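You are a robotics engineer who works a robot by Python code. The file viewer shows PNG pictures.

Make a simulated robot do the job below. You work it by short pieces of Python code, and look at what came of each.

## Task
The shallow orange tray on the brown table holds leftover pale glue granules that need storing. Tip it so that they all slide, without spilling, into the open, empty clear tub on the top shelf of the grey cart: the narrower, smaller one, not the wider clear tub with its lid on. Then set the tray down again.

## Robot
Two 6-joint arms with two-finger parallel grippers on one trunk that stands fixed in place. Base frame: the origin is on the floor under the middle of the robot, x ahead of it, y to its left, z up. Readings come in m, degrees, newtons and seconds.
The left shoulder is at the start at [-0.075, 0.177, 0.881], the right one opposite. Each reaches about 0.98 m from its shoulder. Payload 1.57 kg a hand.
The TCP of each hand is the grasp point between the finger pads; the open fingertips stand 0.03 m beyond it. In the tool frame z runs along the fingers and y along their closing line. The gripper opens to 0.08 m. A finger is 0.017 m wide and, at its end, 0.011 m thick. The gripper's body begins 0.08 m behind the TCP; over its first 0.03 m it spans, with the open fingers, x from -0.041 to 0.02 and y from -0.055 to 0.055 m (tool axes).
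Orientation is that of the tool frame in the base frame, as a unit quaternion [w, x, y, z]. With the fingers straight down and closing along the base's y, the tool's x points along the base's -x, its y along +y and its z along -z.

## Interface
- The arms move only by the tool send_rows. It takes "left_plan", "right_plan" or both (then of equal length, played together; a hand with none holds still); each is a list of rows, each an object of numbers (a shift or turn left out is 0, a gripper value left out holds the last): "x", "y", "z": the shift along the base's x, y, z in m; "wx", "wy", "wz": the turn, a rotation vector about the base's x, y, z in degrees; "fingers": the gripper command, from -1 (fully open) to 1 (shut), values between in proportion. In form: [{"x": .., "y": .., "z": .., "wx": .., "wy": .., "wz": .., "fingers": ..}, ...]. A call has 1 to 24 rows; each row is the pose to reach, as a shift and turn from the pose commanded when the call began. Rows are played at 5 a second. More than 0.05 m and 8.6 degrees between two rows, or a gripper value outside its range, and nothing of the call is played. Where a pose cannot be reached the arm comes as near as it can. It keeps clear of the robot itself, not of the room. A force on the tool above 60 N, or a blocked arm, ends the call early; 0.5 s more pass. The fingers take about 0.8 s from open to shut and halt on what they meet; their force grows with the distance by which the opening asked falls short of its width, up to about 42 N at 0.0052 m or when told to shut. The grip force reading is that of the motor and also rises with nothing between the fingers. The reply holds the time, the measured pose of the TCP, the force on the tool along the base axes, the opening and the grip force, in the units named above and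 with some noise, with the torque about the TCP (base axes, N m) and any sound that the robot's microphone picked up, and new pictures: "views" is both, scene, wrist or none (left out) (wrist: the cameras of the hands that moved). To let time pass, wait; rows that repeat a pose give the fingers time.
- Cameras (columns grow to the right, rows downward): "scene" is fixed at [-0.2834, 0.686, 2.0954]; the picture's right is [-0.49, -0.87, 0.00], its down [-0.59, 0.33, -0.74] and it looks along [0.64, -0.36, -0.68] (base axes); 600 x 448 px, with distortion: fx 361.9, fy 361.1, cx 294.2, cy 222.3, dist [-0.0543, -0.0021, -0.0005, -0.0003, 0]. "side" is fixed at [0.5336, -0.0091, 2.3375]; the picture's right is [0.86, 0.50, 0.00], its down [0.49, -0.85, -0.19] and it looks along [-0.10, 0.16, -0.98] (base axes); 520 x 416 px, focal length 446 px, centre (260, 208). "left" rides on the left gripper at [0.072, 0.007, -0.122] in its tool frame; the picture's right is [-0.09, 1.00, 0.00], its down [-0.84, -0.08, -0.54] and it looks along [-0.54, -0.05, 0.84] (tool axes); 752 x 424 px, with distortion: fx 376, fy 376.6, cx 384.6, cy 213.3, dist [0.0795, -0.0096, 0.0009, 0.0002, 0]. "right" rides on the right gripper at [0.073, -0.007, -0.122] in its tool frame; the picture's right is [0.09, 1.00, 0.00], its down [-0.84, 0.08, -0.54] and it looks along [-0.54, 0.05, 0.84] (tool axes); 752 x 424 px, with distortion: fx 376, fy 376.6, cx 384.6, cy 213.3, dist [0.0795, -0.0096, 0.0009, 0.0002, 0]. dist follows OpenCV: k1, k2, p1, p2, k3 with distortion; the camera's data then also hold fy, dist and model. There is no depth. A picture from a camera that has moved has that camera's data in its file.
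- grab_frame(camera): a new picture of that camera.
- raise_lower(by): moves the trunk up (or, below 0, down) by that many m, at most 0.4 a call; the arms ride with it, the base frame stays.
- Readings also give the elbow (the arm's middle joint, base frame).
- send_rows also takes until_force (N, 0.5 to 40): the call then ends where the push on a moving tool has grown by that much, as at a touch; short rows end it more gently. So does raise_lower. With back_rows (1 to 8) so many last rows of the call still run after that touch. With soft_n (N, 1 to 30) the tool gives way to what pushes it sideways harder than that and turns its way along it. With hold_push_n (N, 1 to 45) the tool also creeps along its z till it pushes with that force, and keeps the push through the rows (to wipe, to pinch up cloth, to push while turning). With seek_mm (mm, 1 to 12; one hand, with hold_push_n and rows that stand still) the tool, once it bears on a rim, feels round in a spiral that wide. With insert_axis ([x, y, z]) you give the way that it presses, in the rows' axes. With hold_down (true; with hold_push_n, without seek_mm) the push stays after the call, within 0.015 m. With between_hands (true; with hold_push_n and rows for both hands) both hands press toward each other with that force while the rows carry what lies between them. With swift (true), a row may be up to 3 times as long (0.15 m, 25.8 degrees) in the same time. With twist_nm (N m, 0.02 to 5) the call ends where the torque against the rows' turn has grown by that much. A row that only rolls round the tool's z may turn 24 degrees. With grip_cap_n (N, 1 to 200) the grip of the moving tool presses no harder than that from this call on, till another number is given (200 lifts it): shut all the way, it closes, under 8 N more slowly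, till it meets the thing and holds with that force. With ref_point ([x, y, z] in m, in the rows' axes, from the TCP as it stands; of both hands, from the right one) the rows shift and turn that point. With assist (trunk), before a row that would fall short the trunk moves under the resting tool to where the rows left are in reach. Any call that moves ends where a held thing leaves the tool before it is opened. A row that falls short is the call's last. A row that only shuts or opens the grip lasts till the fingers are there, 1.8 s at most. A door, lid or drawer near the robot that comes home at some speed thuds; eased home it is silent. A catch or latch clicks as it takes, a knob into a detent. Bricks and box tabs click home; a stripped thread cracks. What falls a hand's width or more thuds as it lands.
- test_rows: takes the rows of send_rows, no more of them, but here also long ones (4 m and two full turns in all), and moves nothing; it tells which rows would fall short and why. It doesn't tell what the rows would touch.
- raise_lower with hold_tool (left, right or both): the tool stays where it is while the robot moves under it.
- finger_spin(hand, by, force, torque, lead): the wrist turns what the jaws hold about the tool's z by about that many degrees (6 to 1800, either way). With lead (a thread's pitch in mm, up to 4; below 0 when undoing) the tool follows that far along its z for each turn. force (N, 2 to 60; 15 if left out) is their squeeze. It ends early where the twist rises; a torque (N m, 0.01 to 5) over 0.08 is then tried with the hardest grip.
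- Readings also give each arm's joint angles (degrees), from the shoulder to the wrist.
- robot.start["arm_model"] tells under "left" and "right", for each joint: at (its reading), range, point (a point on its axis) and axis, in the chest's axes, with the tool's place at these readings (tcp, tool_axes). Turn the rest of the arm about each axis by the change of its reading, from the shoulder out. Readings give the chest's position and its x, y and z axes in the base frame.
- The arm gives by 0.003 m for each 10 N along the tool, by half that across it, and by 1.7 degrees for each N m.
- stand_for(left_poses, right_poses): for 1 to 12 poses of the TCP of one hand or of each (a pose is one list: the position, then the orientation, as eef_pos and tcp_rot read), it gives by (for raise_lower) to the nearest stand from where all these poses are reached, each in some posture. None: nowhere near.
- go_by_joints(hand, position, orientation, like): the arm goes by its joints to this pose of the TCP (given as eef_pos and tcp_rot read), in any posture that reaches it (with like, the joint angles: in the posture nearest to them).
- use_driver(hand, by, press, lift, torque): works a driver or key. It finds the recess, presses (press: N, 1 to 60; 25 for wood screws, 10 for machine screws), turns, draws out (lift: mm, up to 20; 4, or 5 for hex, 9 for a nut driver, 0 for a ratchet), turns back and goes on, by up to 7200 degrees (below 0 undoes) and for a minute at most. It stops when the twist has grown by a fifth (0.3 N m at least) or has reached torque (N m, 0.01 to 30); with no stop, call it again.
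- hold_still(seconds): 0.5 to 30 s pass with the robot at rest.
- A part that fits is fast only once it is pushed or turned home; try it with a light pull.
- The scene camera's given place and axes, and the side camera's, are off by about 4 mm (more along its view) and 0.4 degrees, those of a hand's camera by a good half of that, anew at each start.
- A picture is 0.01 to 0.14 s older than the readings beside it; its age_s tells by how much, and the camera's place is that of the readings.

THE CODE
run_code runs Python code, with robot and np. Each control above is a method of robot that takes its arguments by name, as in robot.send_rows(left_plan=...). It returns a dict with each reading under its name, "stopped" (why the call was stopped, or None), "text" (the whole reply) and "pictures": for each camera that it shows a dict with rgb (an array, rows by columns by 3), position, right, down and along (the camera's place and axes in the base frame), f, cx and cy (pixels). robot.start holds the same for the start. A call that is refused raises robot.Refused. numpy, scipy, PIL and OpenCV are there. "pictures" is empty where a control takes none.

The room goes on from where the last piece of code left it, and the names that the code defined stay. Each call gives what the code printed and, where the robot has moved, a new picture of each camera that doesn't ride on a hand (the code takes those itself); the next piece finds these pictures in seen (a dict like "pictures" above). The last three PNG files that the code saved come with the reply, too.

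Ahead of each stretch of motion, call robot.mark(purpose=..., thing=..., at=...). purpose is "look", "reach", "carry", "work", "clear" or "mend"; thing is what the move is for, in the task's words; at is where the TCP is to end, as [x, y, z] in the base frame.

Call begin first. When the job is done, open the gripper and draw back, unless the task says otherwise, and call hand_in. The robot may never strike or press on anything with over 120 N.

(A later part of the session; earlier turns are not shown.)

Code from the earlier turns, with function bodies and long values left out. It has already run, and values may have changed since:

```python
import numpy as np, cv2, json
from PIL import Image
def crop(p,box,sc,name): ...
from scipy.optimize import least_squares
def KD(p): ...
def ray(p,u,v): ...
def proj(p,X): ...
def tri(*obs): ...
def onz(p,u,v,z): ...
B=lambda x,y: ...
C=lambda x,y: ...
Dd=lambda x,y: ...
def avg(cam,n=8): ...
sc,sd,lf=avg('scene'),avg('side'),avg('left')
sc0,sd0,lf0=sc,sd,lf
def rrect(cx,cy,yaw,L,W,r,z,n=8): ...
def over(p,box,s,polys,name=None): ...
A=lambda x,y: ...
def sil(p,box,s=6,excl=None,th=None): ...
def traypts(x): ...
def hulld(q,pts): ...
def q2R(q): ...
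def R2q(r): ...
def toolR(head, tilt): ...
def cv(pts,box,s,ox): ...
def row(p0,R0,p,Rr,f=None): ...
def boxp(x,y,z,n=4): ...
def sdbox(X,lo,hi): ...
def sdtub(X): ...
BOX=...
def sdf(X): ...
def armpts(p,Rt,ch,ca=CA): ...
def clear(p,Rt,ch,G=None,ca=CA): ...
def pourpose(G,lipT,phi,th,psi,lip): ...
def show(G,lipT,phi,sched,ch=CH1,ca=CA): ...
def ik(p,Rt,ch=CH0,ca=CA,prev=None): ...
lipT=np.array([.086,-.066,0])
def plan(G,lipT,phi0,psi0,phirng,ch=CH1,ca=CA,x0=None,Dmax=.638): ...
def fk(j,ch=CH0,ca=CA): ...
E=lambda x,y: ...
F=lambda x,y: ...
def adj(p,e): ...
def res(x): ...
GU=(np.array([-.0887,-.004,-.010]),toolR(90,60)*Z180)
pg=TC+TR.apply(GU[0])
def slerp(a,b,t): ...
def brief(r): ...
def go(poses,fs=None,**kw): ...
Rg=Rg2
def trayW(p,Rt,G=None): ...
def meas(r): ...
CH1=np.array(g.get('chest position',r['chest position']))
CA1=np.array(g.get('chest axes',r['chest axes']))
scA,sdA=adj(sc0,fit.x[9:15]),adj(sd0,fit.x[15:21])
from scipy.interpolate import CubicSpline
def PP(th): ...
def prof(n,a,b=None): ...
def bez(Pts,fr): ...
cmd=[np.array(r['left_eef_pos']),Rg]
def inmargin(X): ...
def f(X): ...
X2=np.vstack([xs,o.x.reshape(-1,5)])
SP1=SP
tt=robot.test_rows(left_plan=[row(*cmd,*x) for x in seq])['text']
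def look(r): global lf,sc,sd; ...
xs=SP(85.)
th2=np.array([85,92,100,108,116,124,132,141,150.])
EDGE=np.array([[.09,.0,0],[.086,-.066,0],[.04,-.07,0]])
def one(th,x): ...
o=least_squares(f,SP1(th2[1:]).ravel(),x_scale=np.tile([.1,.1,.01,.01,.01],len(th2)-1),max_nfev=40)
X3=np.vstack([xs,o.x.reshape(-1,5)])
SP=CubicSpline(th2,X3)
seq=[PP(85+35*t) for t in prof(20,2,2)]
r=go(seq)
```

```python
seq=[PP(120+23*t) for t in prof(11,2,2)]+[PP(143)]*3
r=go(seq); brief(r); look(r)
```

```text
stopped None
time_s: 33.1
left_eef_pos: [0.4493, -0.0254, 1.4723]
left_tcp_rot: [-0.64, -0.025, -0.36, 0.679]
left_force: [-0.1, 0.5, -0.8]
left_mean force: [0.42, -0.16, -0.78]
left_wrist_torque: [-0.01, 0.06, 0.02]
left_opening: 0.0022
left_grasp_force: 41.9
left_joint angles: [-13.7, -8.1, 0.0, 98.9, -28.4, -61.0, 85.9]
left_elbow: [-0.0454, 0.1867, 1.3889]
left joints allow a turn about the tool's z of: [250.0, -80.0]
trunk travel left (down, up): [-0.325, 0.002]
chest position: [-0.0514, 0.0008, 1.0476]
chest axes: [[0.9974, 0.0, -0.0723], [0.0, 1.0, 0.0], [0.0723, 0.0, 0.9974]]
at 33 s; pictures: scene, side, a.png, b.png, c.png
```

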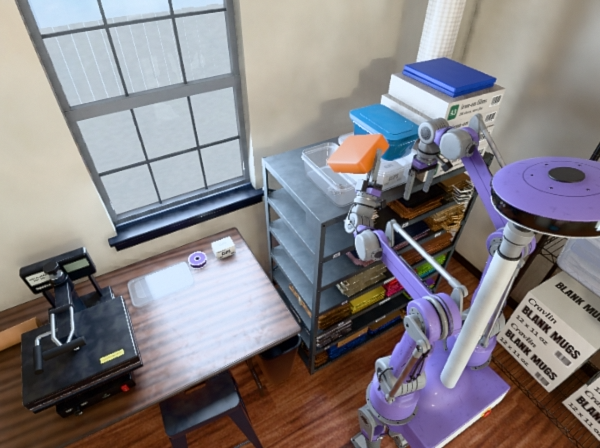

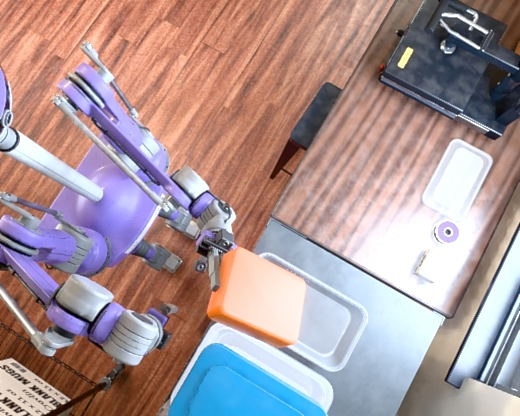

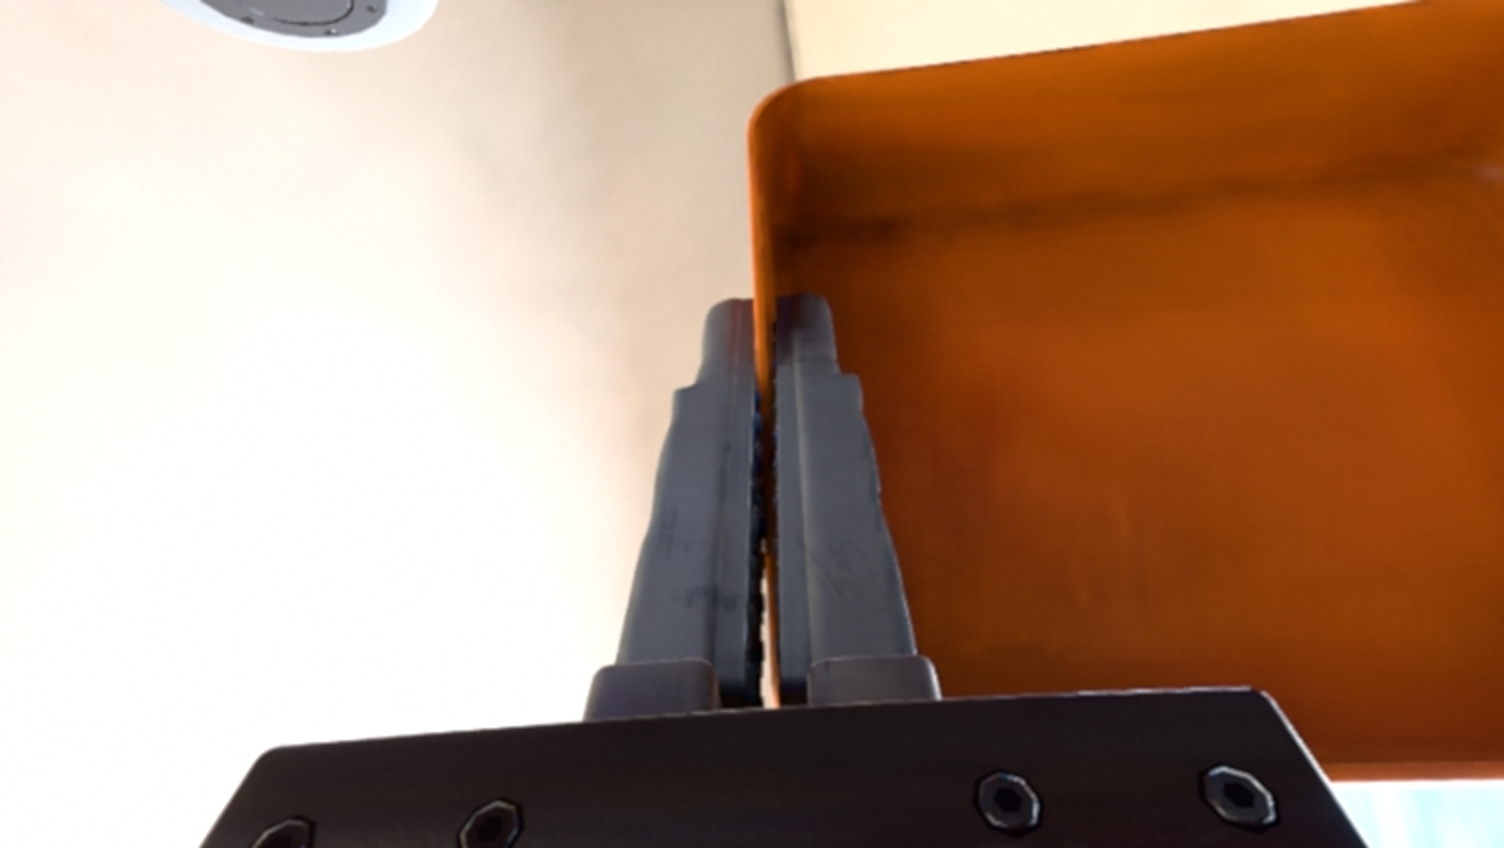

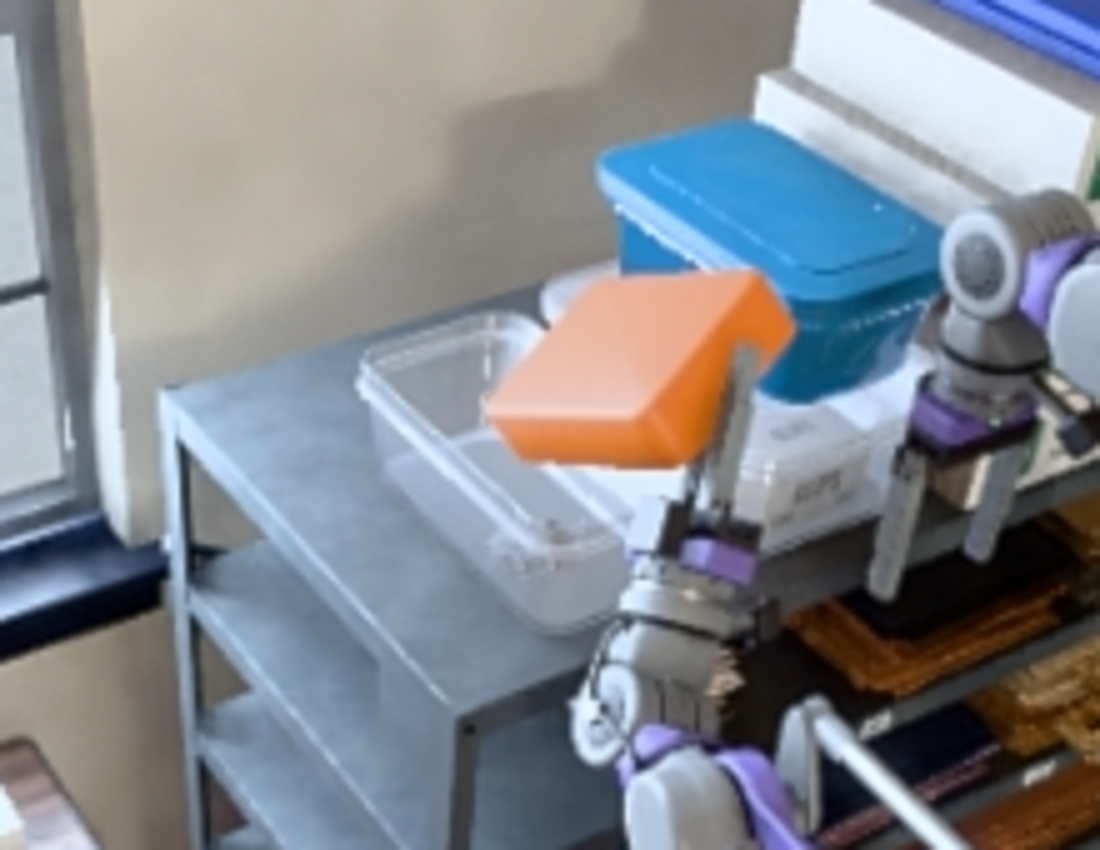

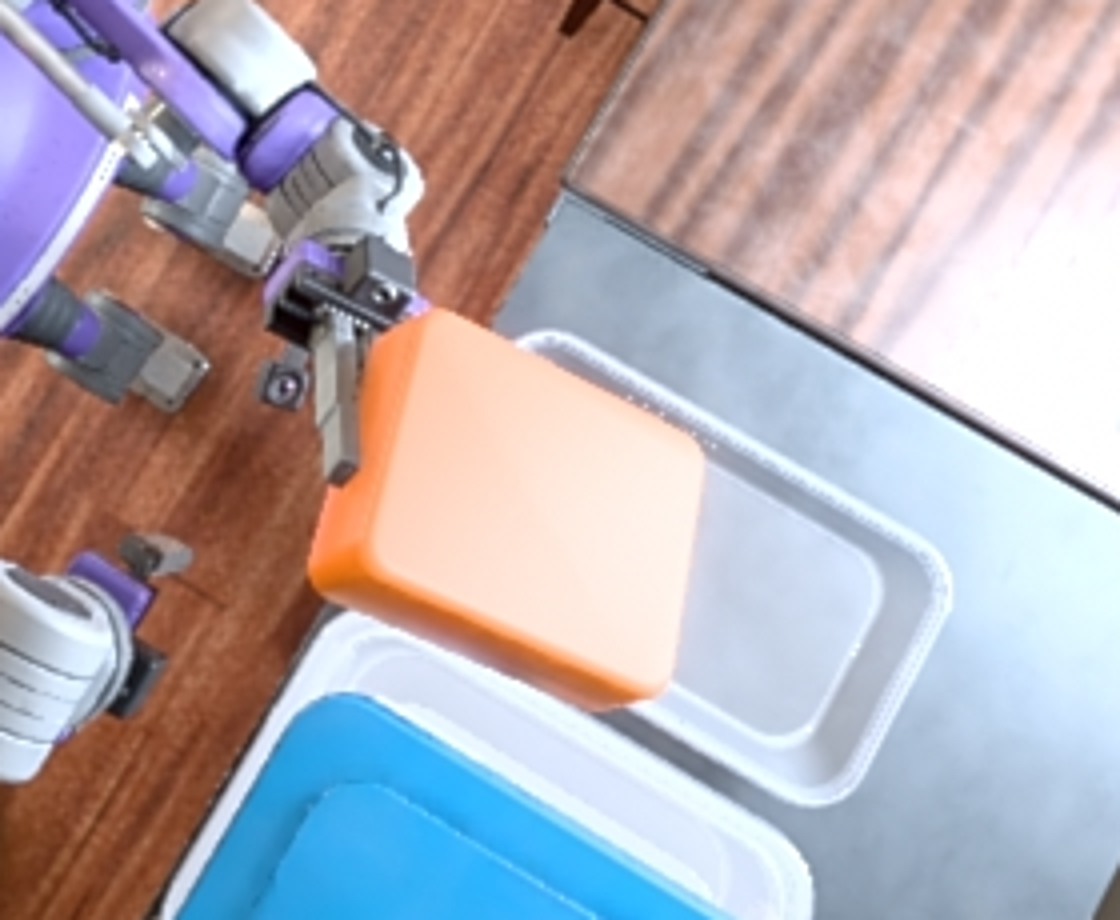

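```python
x143=SP(143.); dx=x143-SP1(143.)
def PB(t):
    th=143*(1-t); x=SP1(th)+dx*(1-t)**1.5+np.array([0,0,0,.07*t**3,.018*min(1,t*2.5)])
    return pourpose(GU,lipT,x[0]*100,th,x[1]*100,x[2:])
seq=[PB(t) for t in prof(23,3,3)]
print(np.min([clear(*x,CH1,GU,CA1) for x in seq],0),max((a[1]*b[1].inv()).magnitude() for a,b in zip(seq,seq[1:]))*57.3, max(ik(*x,CH1,CA1)[0][4] for x in seq))
tt=robot.test_rows(left_plan=[row(*cmd,*x) for x in seq])['text']; print(tt)
assert 'every row' in tt and np.min([clear(*x,CH1,GU,CA1) for x in seq])>.014
robot.mark(purpose='carry',thing='shallow orange tray',at=[float(v) for v in seq[-1][0]])
r=go(seq); brief(r); look(r)
crop(avg('side',8),(225,190,390,380),6,'c.png')
```

```text
[0.0296 0.102  0.0174] 7.666256180701491 -19.646778924091926
every row is in reach
stopped None
time_s: 38.0
left_eef_pos: [0.5782, 0.2618, 1.4371]
left_tcp_rot: [-0.089, 0.852, 0.154, 0.493]
left_force: [0.5, 0.2, -1.1]
left_wrist_torque: [0.01, 0.05, 0.03]
left_opening: 0.0022
left_grasp_force: 42.1
left_joint angles: [2.9, 4.5, 0.0, 53.8, 149.3, -30.7, 36.3]
left_elbow: [0.0326, 0.1783, 1.3859]
left joints allow a turn about the tool's z of: [210.0, -130.0]
trunk travel left (down, up): [-0.325, 0.002]
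chest position: [-0.0515, 0.0007, 1.0476]
chest axes: [[0.9974, 0.0, -0.0723], [0.0, 1.0, 0.0001], [0.0723, -0.0001, 0.9974]]
at 38 s; pictures: scene, side, a.png, b.png, c.png
```

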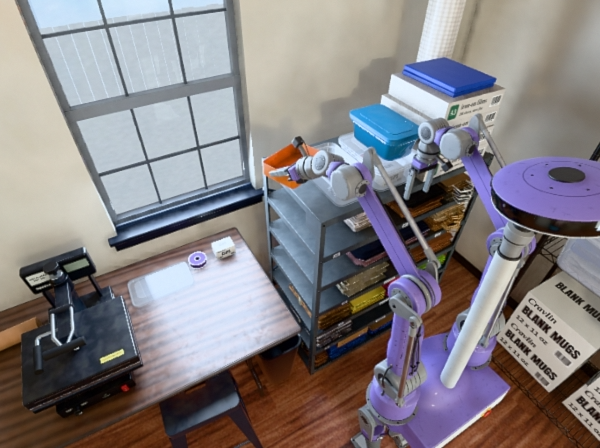

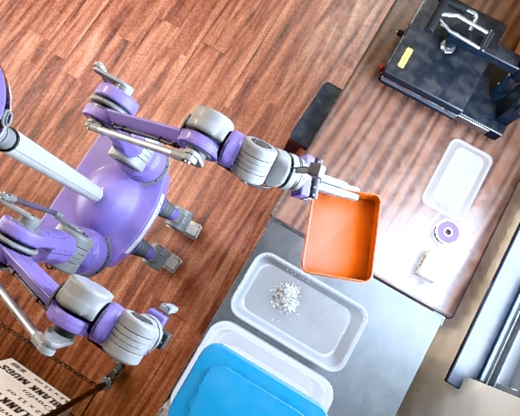

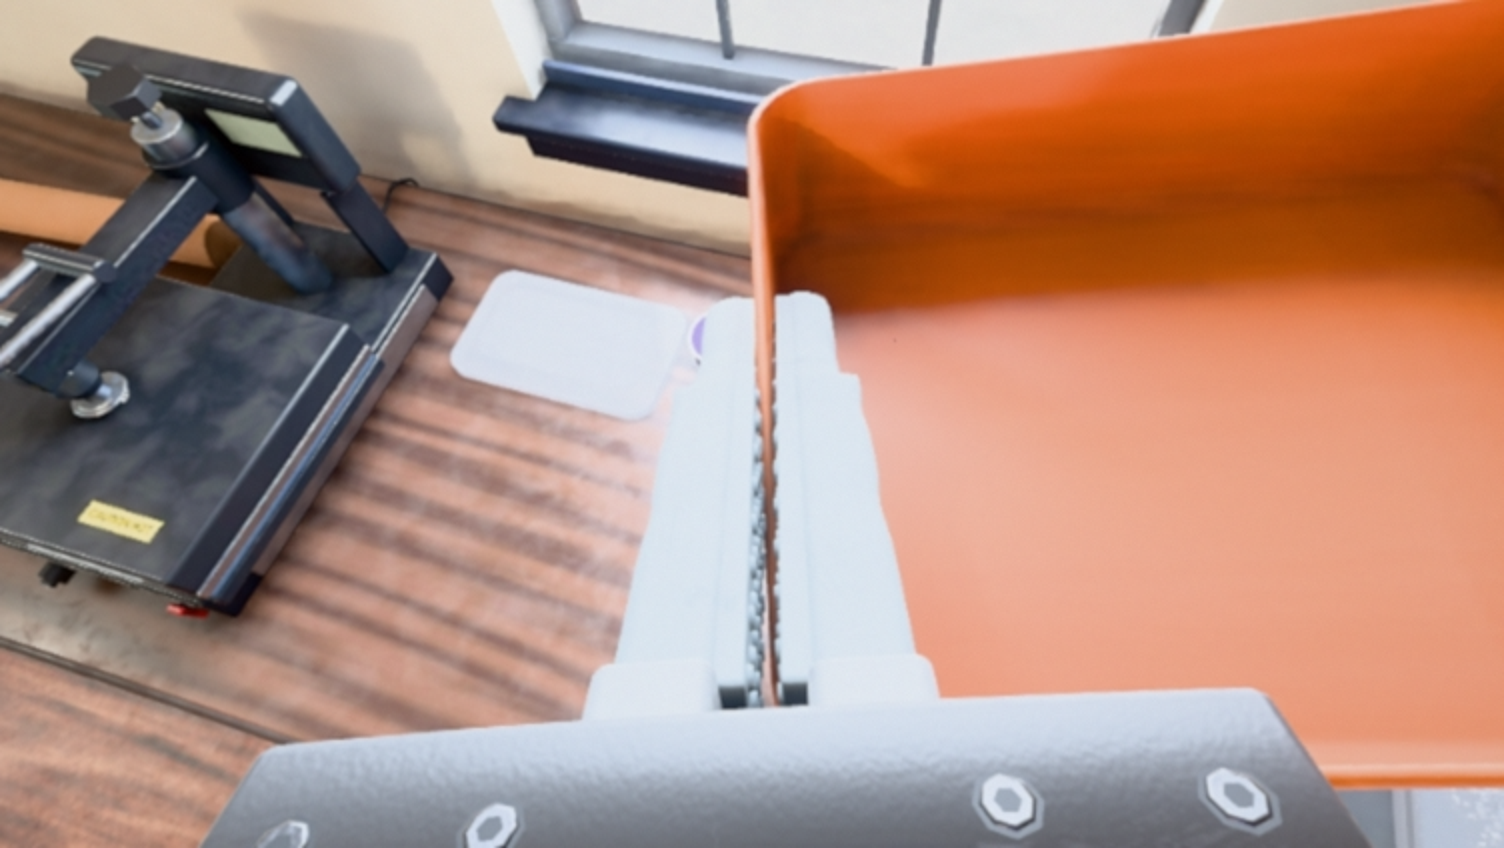

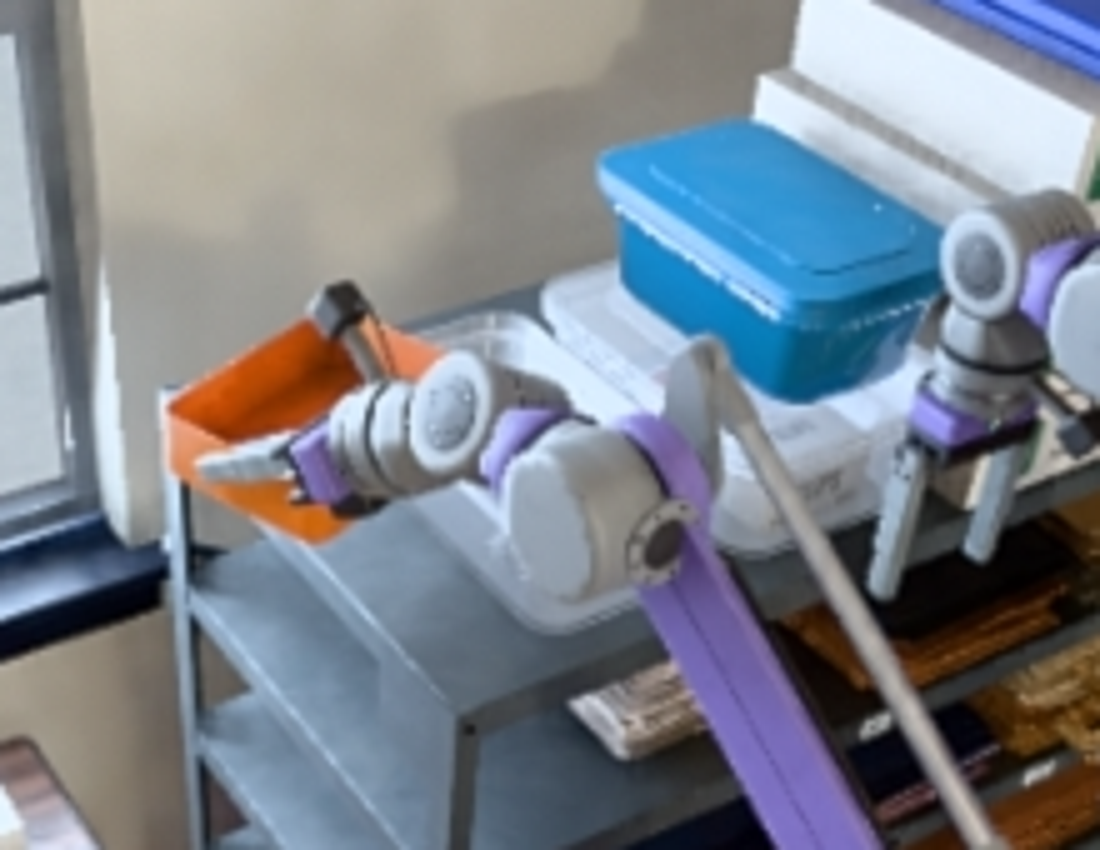

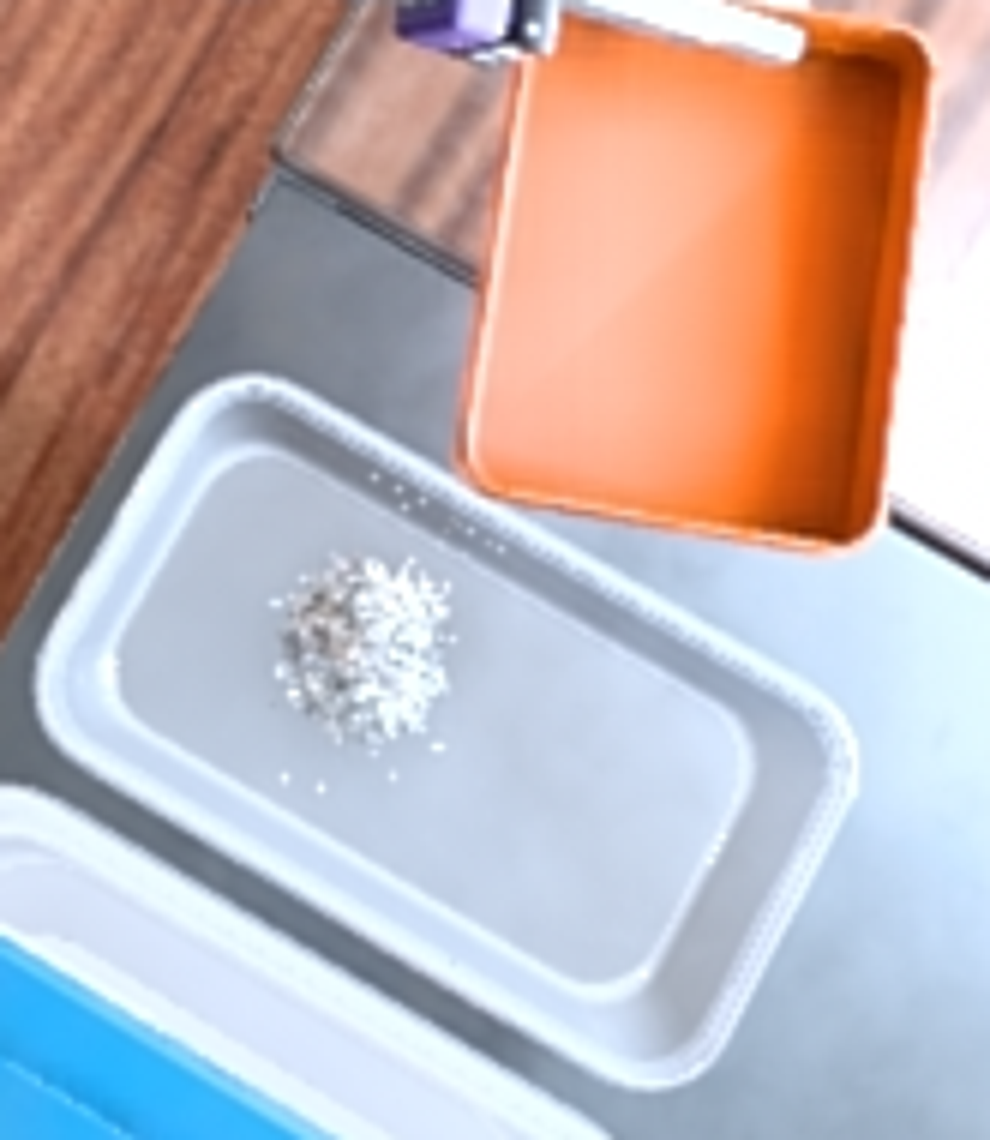

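```python
BOX['table']=((.42,.24,.68),(1.17,1.8,.731)); BOX['press']=((.5,.862,.7),(1.1,1.4,.9)); BOX['handle']=((.55,.98,.9),(1.1,1.3,1.2))
p0,R0=cmd[0].copy(),cmd[1]; pe2=pg+[0,0,.009]
fr=prof(24,2,4)
pts,Lh=bez([p0,p0+[0,.3,.0],pe2+[0,-.05,.3],pe2],fr); print(Lh,np.diff(fr).max()*Lh)
back=[(p,slerp(R0,Rg,1-(1-t)**1.9)) for p,t in zip(pts,fr)]
for p,Rt in back:
    j,D=ik(p,Rt,CH1,CA1); print(p,np.round(j),round(D,3),np.round(clear(p,Rt,CH1,GU,CA1),3))
tt=robot.test_rows(left_plan=[row(*cmd,*x) for x in back])['text']; print(tt)
assert 'every row' in tt and np.min([clear(*x,CH1,GU,CA1) for x in back[:-3]])>.03 and np.diff(fr).max()*Lh<.05
robot.mark(purpose='carry',thing='shallow orange tray',at=[float(v) for v in pg])
r=go(back); brief(r); print(pe2,(meas(r)[1]*Rg.inv()).as_rotvec(degrees=True))
over(avg('left',1),(0,0,752,424),2,[],'a.png');
```

```text
0.9036023139597255 0.04302868161712983
[0.5764 0.2728 1.4368] [  4.   5.  54. 149. -31.  37.] 0.602 [0.132 0.213 0.036]
[0.5756 0.305  1.4344] [  7.   6.  54. 149. -31.  37.] 0.603 [0.155 0.219 0.051]
[0.573  0.3472 1.4265] [ 11.   7.  56. 148. -32.  38.] 0.601 [0.181 0.226 0.088]
[0.5687 0.3879 1.4133] [ 15.   7.  58. 148. -32.  39.] 0.595 [0.196 0.232 0.118]
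[0.5629 0.4264 1.3951] [ 18.   7.  62. 148. -32.  40.] 0.586 [0.207 0.232 0.126]
[0.5559 0.4623 1.3725] [ 21.   7.  67. 147. -33.  41.] 0.574 [0.207 0.224 0.144]
[0.5481 0.4954 1.3461] [ 24.   8.  72. 146. -33.  42.] 0.56 [0.203 0.217 0.17 ]
[0.5397 0.5256 1.3167] [ 27.   8.  77. 145. -34.  43.] 0.545 [0.201 0.212 0.2  ]
[0.531  0.5532 1.2849] [ 29.   9.  83. 144. -35.  45.] 0.529 [0.202 0.209 0.232]
[0.5221 0.5783 1.2511] [ 31.  11.  89. 143. -35.  46.] 0.513 [0.206 0.206 0.262]
[0.5132 0.6012 1.2158] [ 32.  13.  95. 142. -36.  48.] 0.498 [0.213 0.207 0.291]
[0.5046 0.622  1.1791] [ 34.  15. 101. 141. -37.  49.] 0.485 [0.225 0.213 0.297]
[0.4962 0.641  1.1414] [ 35.  18. 107. 141. -38.  50.] 0.473 [0.239 0.221 0.26 ]
[0.4882 0.6583 1.1029] [ 36.  22. 113. 140. -38.  51.] 0.463 [0.254 0.229 0.219]
[0.4807 0.6741 1.0635] [ 37.  26. 118. 139. -39.  52.] 0.456 [0.216 0.238 0.178]
[0.4738 0.6884 1.0236] [ 38.  31. 124. 139. -39.  53.] 0.452 [0.182 0.244 0.139]
[0.4676 0.7015 0.9831] [ 39.  36. 130. 138. -40.  53.] 0.451 [0.152 0.25  0.105]
[0.4622 0.7134 0.9421] [ 40.  41. 134. 138. -40.  54.] 0.454 [0.127 0.256 0.082]
[0.4577 0.7241 0.9006] [ 41.  47. 139. 138. -40.  54.] 0.46 [0.114 0.233 0.071]
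[0.4542 0.7337 0.8588] [ 41.  53. 143. 138. -40.  54.] 0.469 [0.105 0.192 0.061]
[0.4522 0.7413 0.822 ] [ 42.  59. 146. 138. -40.  54.] 0.48 [0.068 0.157 0.054]
[0.4514 0.7462 0.7956] [ 42.  63. 147. 138. -40.  54.] 0.49 [0.042 0.132 0.03 ]
[0.4512 0.749  0.7797] [ 42.  65. 148. 138. -40.  54.] 0.496 [0.026 0.117 0.014]
[0.4512 0.7499 0.7744] [ 42.  66. 148. 138. -40.  54.] 0.498 [0.021 0.112 0.008]
every row is in reach
stopped None
time_s: 43.2
left_eef_pos: [0.4532, 0.7494, 0.7734]
left_tcp_rot: [-0.3, 0.693, 0.52, 0.399]
left_force: [0.5, -0.1, -1.3]
left_wrist_torque: [-0.03, 0.07, 0.02]
left_opening: 0.0022
left_grasp_force: 42.1
left_joint angles: [42.1, 66.3, 0.0, 148.1, 138.0, -40.5, 54.2]
left_elbow: [0.2237, 0.3874, 1.1648]
left joints allow a turn about the tool's z of: [220.0, -110.0]
trunk travel left (down, up): [-0.325, 0.002]
chest position: [-0.0514, 0.0008, 1.0476]
chest axes: [[0.9974, 0.0, -0.0722], [0.0, 1.0, 0.0], [0.0722, 0.0, 0.9974]]
[0.4512 0.7499 0.7744] [-0.0834  0.0744 -0.006 ]
at 43 s; pictures: scene, side, a.png
```

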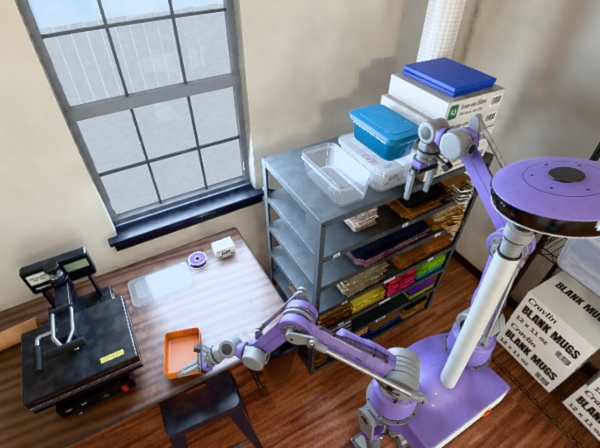

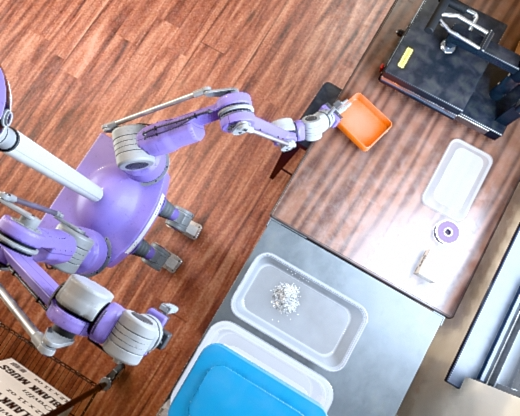

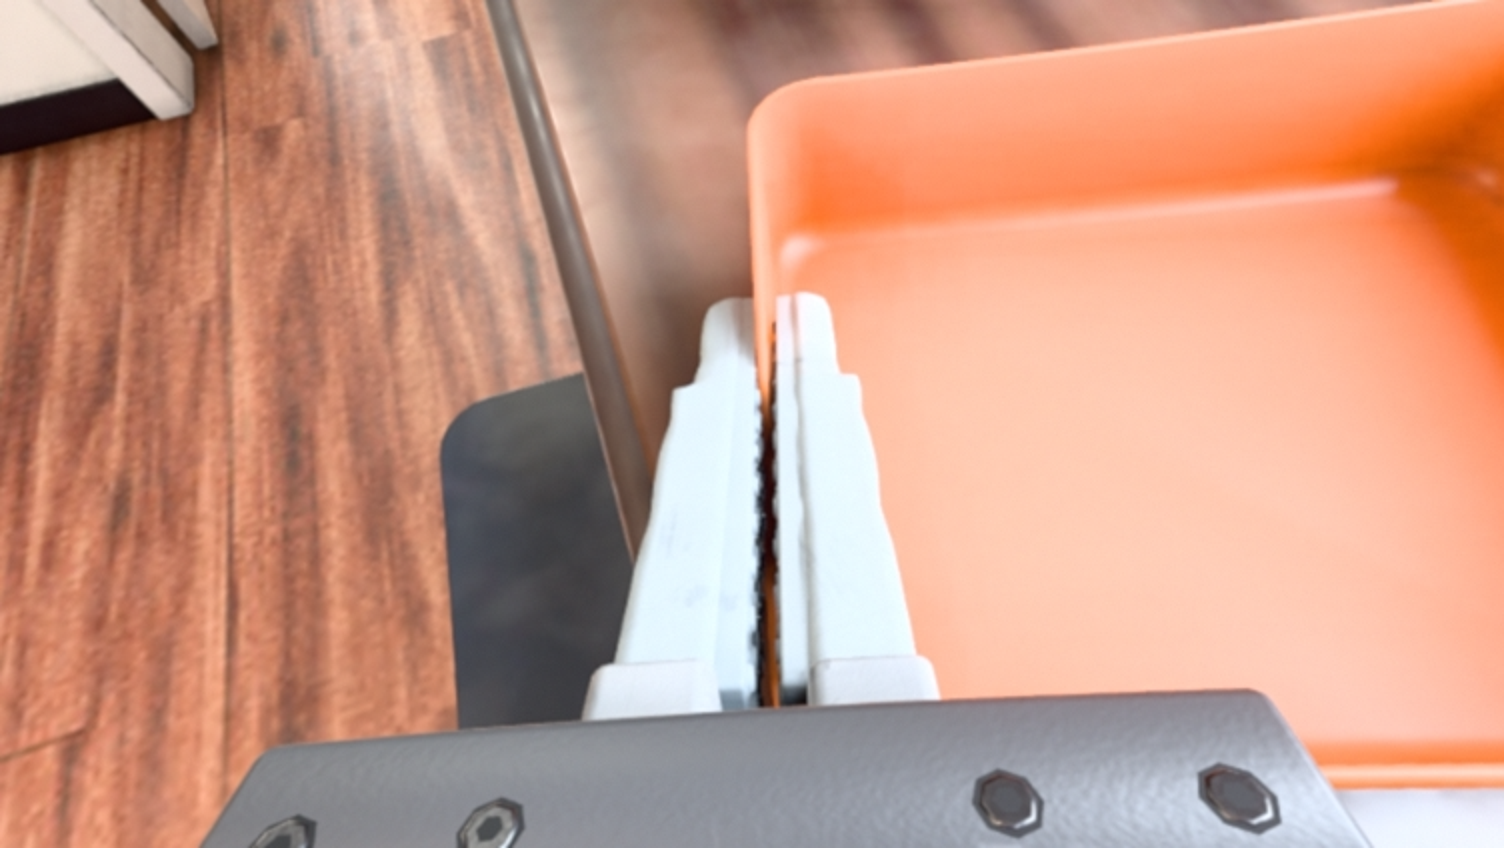

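```python
r=go([(pe2-[0,0,d],Rg) for d in (.003,.0055,.0075,.009,.010)],until_force=3); brief(r)
```

```text
stopped stopped in row 5 (left hand): the force on the tool changed by as much as was asked; the commanded pose now lies on the row's line, as far along as the tool got
time_s: 45.0
left_eef_pos: [0.4519, 0.7487, 0.7654]
left_tcp_rot: [-0.301, 0.691, 0.522, 0.399]
left_force: [-0.6, -0.1, 1.2]
left_wrist_torque: [0.01, -0.03, 0.0]
left_opening: 0.0022
left_grasp_force: 42.2
left_joint angles: [42.1, 67.5, 0.0, 148.8, 138.1, -40.4, 54.3]
left_elbow: [0.224, 0.3889, 1.1608]
left joints allow a turn about the tool's z of: [220.0, -110.0]
trunk travel left (down, up): [-0.325, 0.002]
chest position: [-0.0515, 0.0008, 1.0476]
chest axes: [[0.9974, 0.0, -0.0722], [0.0, 1.0, 0.0], [0.0722, 0.0, 0.9974]]
stopped in row 5 (left hand): the force on the tool changed by as much as was asked; the commanded pose now lies on the row's line, as far along as the tool got
at 45 s; pictures: scene, side
```

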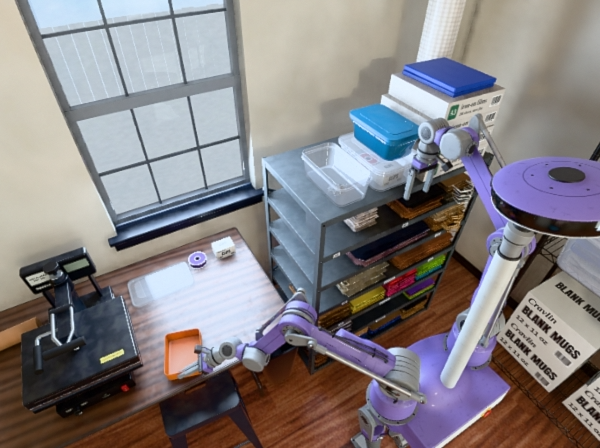

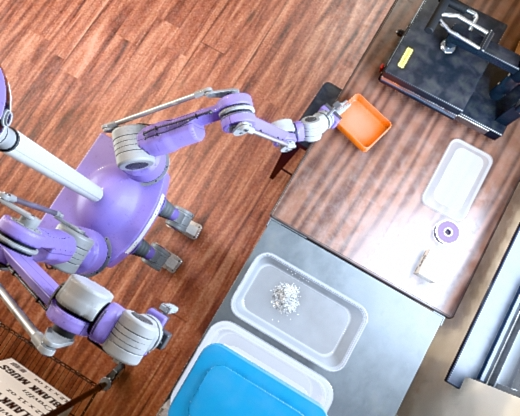

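```python
p0=cmd[0].copy(); Rr=cmd[1]; pend=p0+[-.07,-.09,.17]
pts,_=bez([p0,p0+[0,0,.11],pend],prof(9,3,3))
seq=[(p,Rr) for p in pts]
tt=robot.test_rows(left_plan=[row(*cmd,*x) for x in seq])['text']; print(tt); assert 'every row' in tt
robot.mark(purpose='clear',thing='shallow orange tray',at=[float(v) for v in pend])
r=go([(p0,Rr)],[.4]); print(r['stopped'],r['left_opening']); assert r['left_opening']>.015
r=go(seq,[0,-.5]+[-1]*7); brief(r)
sdE,scE=avg('side',8),avg('scene',8)
over(avg('left',2),(0,0,752,424),2,[],'a.png')
Image.fromarray(np.hstack([over(p,(190,205,420,400),4,[]) for p in (sd0,sdE)])).save('b.png')
Image.fromarray(np.hstack([over(p,(255,100,435,235),5,[]) for p in (sc0,scE)])).save('c.png')
for x,y in [(375,476),(405,505),(470,528),(502,547)]:
    u,v=225+x/6-.5,190+y/6-.5; d=ray(sdA,u,v); n=np.array([0,-1,.135]);n/=np.linalg.norm(n)
    X=sdA['position']+d*((np.array([.6,.061,1.268])-sdA['position'])@n)/(d@n); d2=d-2*(d@n)*n
    print('wall',X,'mirror source',X+d2*(1.27-X[2])/d2[2],'through',onz(sdA,u,v,1.267))
print('heap',onz(sdA,225+365/6,190+650/6,1.27),onz(sdA,225+412/6,190+565/6,1.27))
```

```text
every row is in reach
None 0.0242
stopped None
time_s: 47.9
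left_eef_pos: [0.3816, 0.6594, 0.9327]
left_tcp_rot: [-0.301, 0.691, 0.522, 0.399]
left_force: [-0.3, -0.9, 0.1]
left_wrist_torque: [-0.02, 0.03, -0.04]
left_opening: 0.0798
left_grasp_force: 0.0
left_joint angles: [40.6, 32.8, 0.0, 146.6, 136.8, -41.5, 55.9]
left_elbow: [0.1411, 0.2983, 1.3241]
left joints allow a turn about the tool's z of: [220.0, -110.0]
trunk travel left (down, up): [-0.325, 0.002]
chest position: [-0.0514, 0.0008, 1.0476]
chest axes: [[0.9974, 0.0, -0.0723], [0.0, 1.0, 0.0], [0.0723, 0.0, 0.9974]]
wall [0.5557 0.0707 1.34  ] mirror source [0.5574 0.0454 1.27  ] through [0.5574 0.0765 1.267 ]
wall [0.5711 0.0684 1.3226] mirror source [0.5732 0.0496 1.27  ] through [0.5732 0.0725 1.267 ]
wall [0.5948 0.0714 1.3451] mirror source [0.5998 0.0442 1.27  ] through [0.5997 0.0776 1.267 ]
wall [0.6083 0.0713 1.3446] mirror source [0.6143 0.0443 1.27  ] through [0.6142 0.0775 1.267 ]
heap [0.5887 0.0154 1.27  ] [0.5885 0.053  1.27  ]
at 48 s; pictures: scene, side, a.png, b.png, c.png
```

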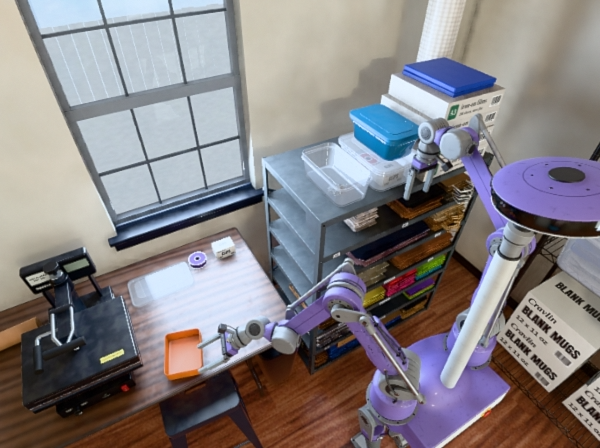

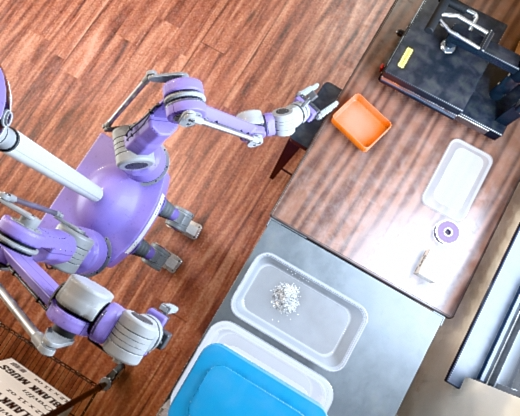

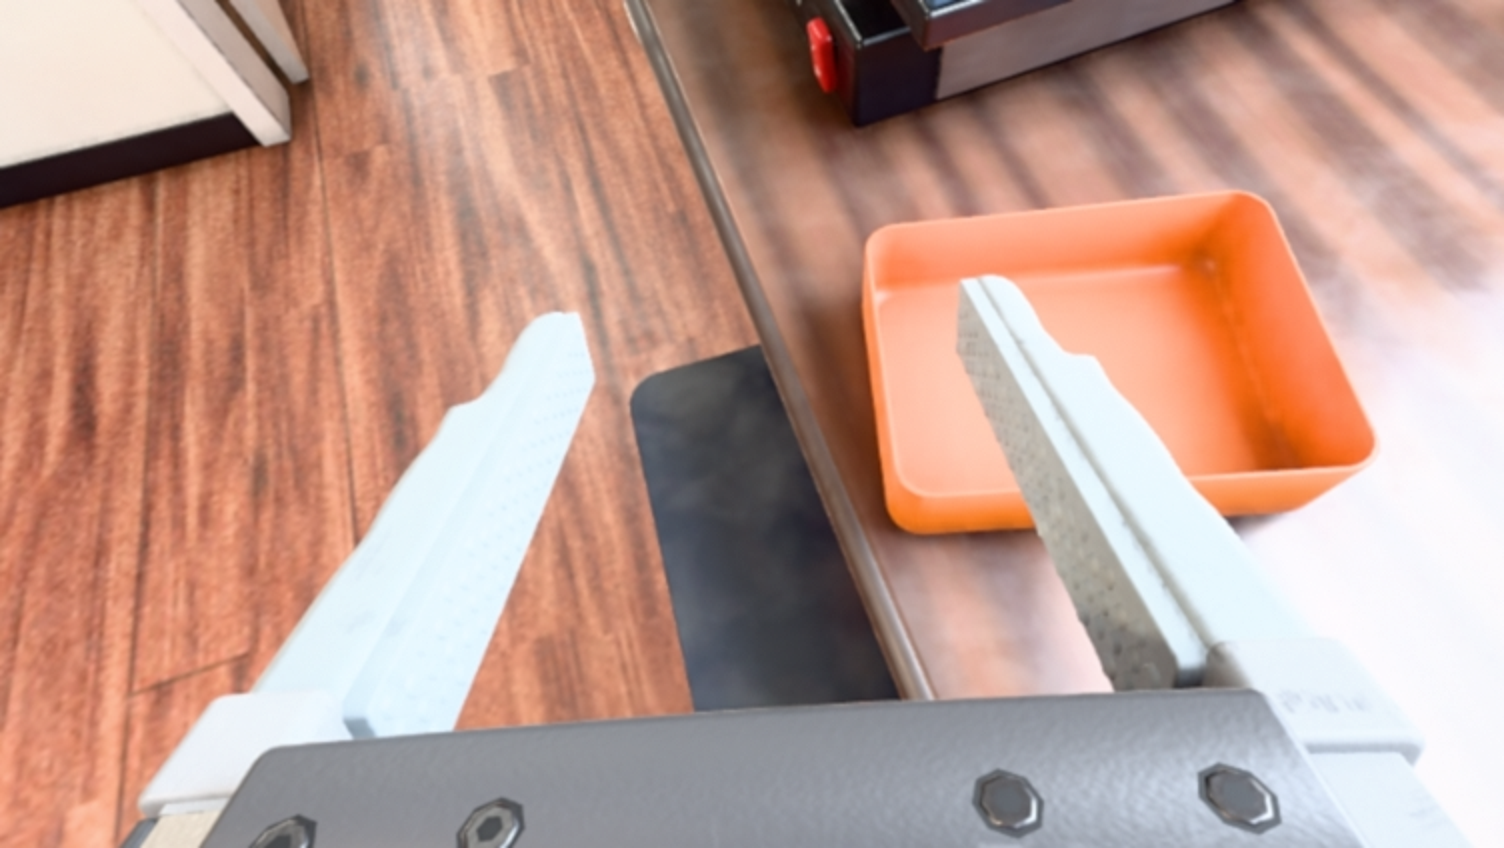

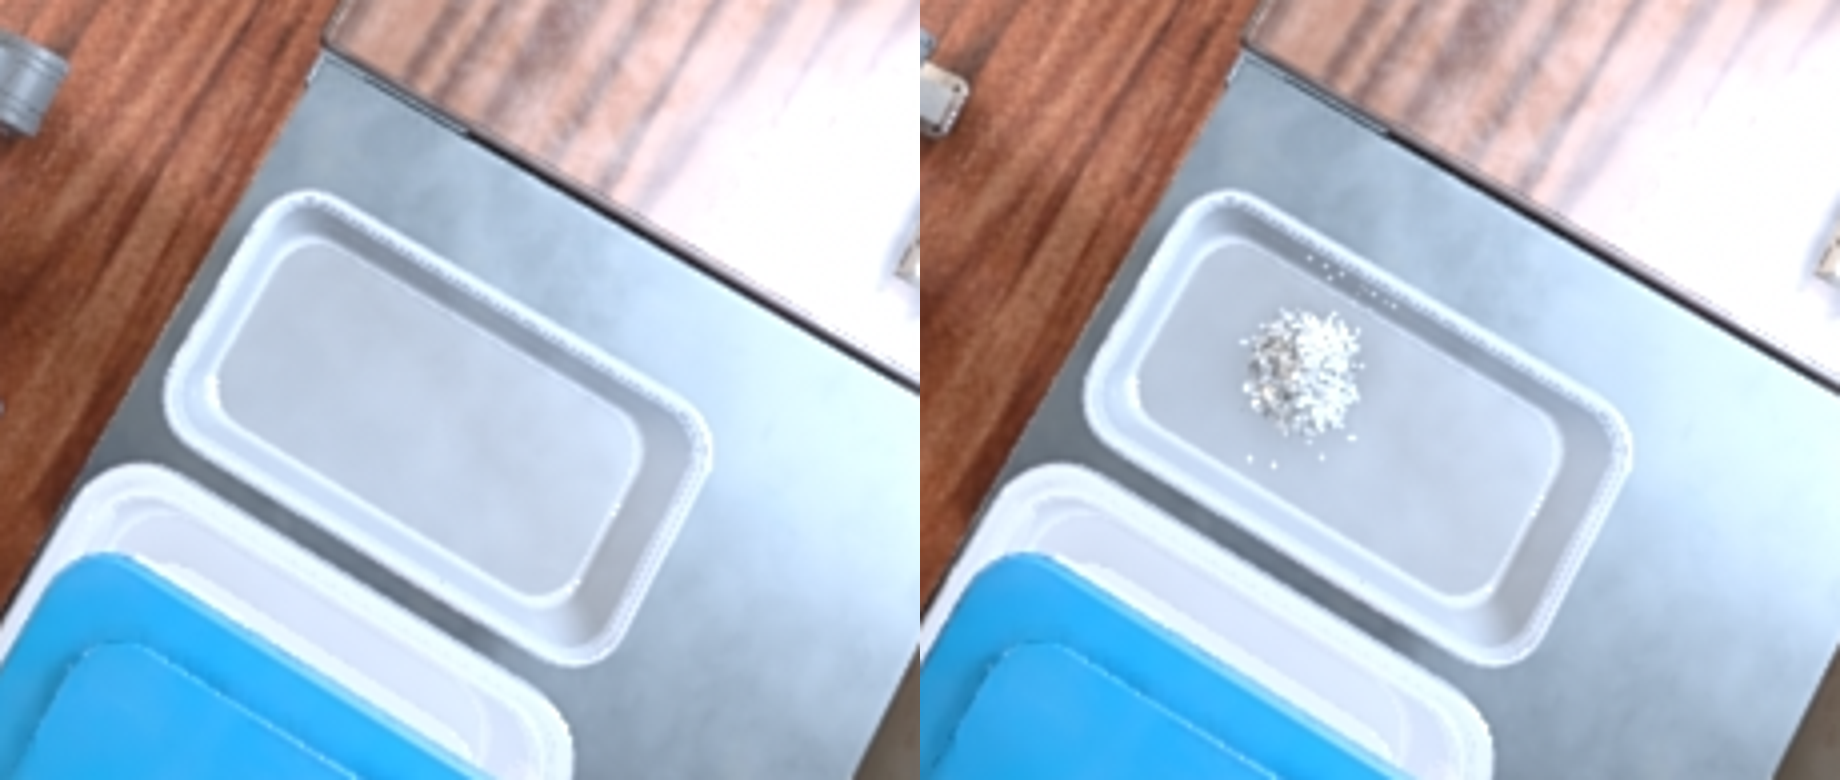

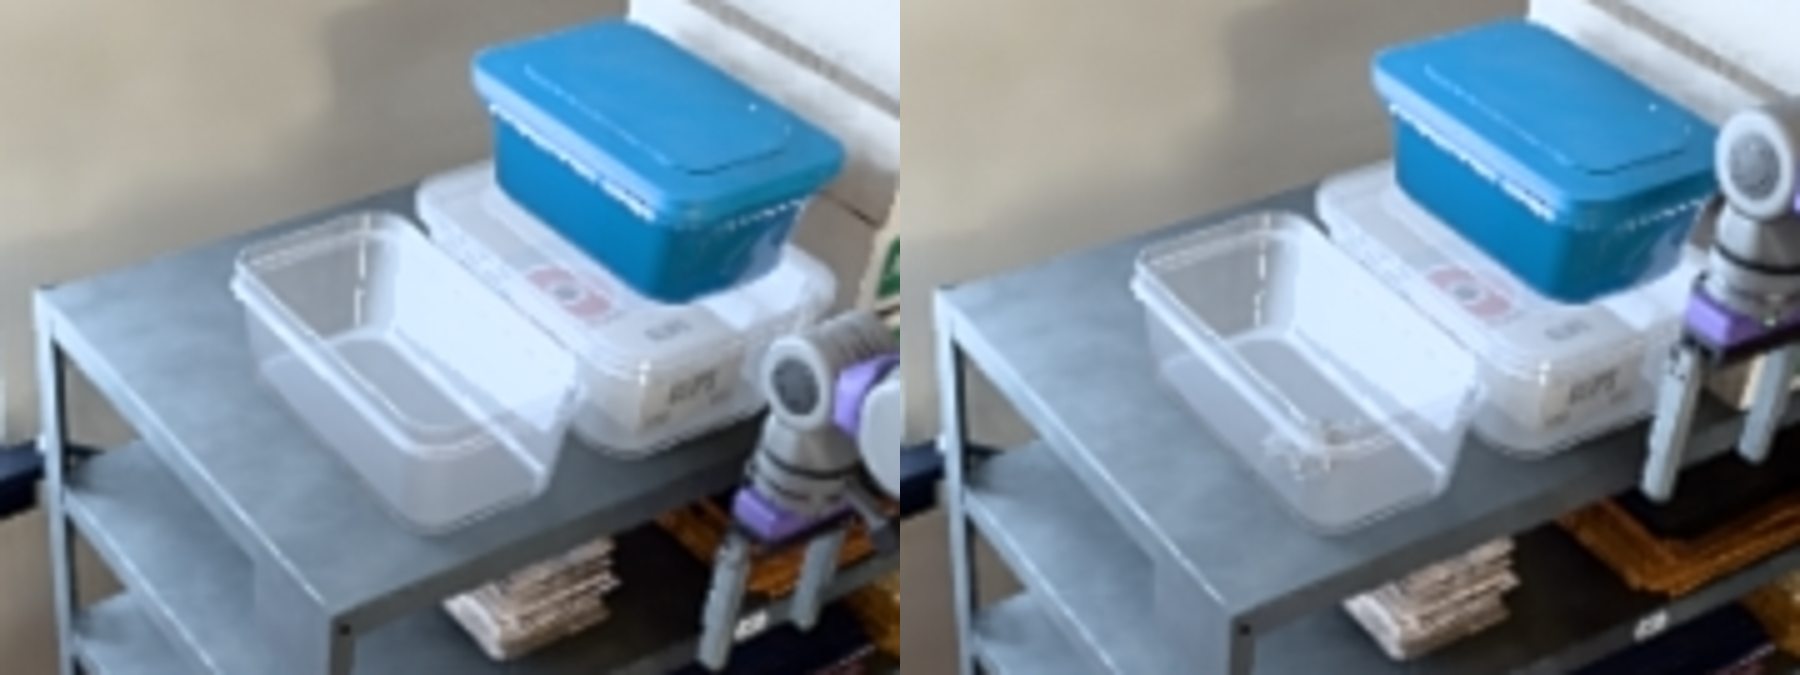

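Request:
hand_in()

```text
Handed in.
```

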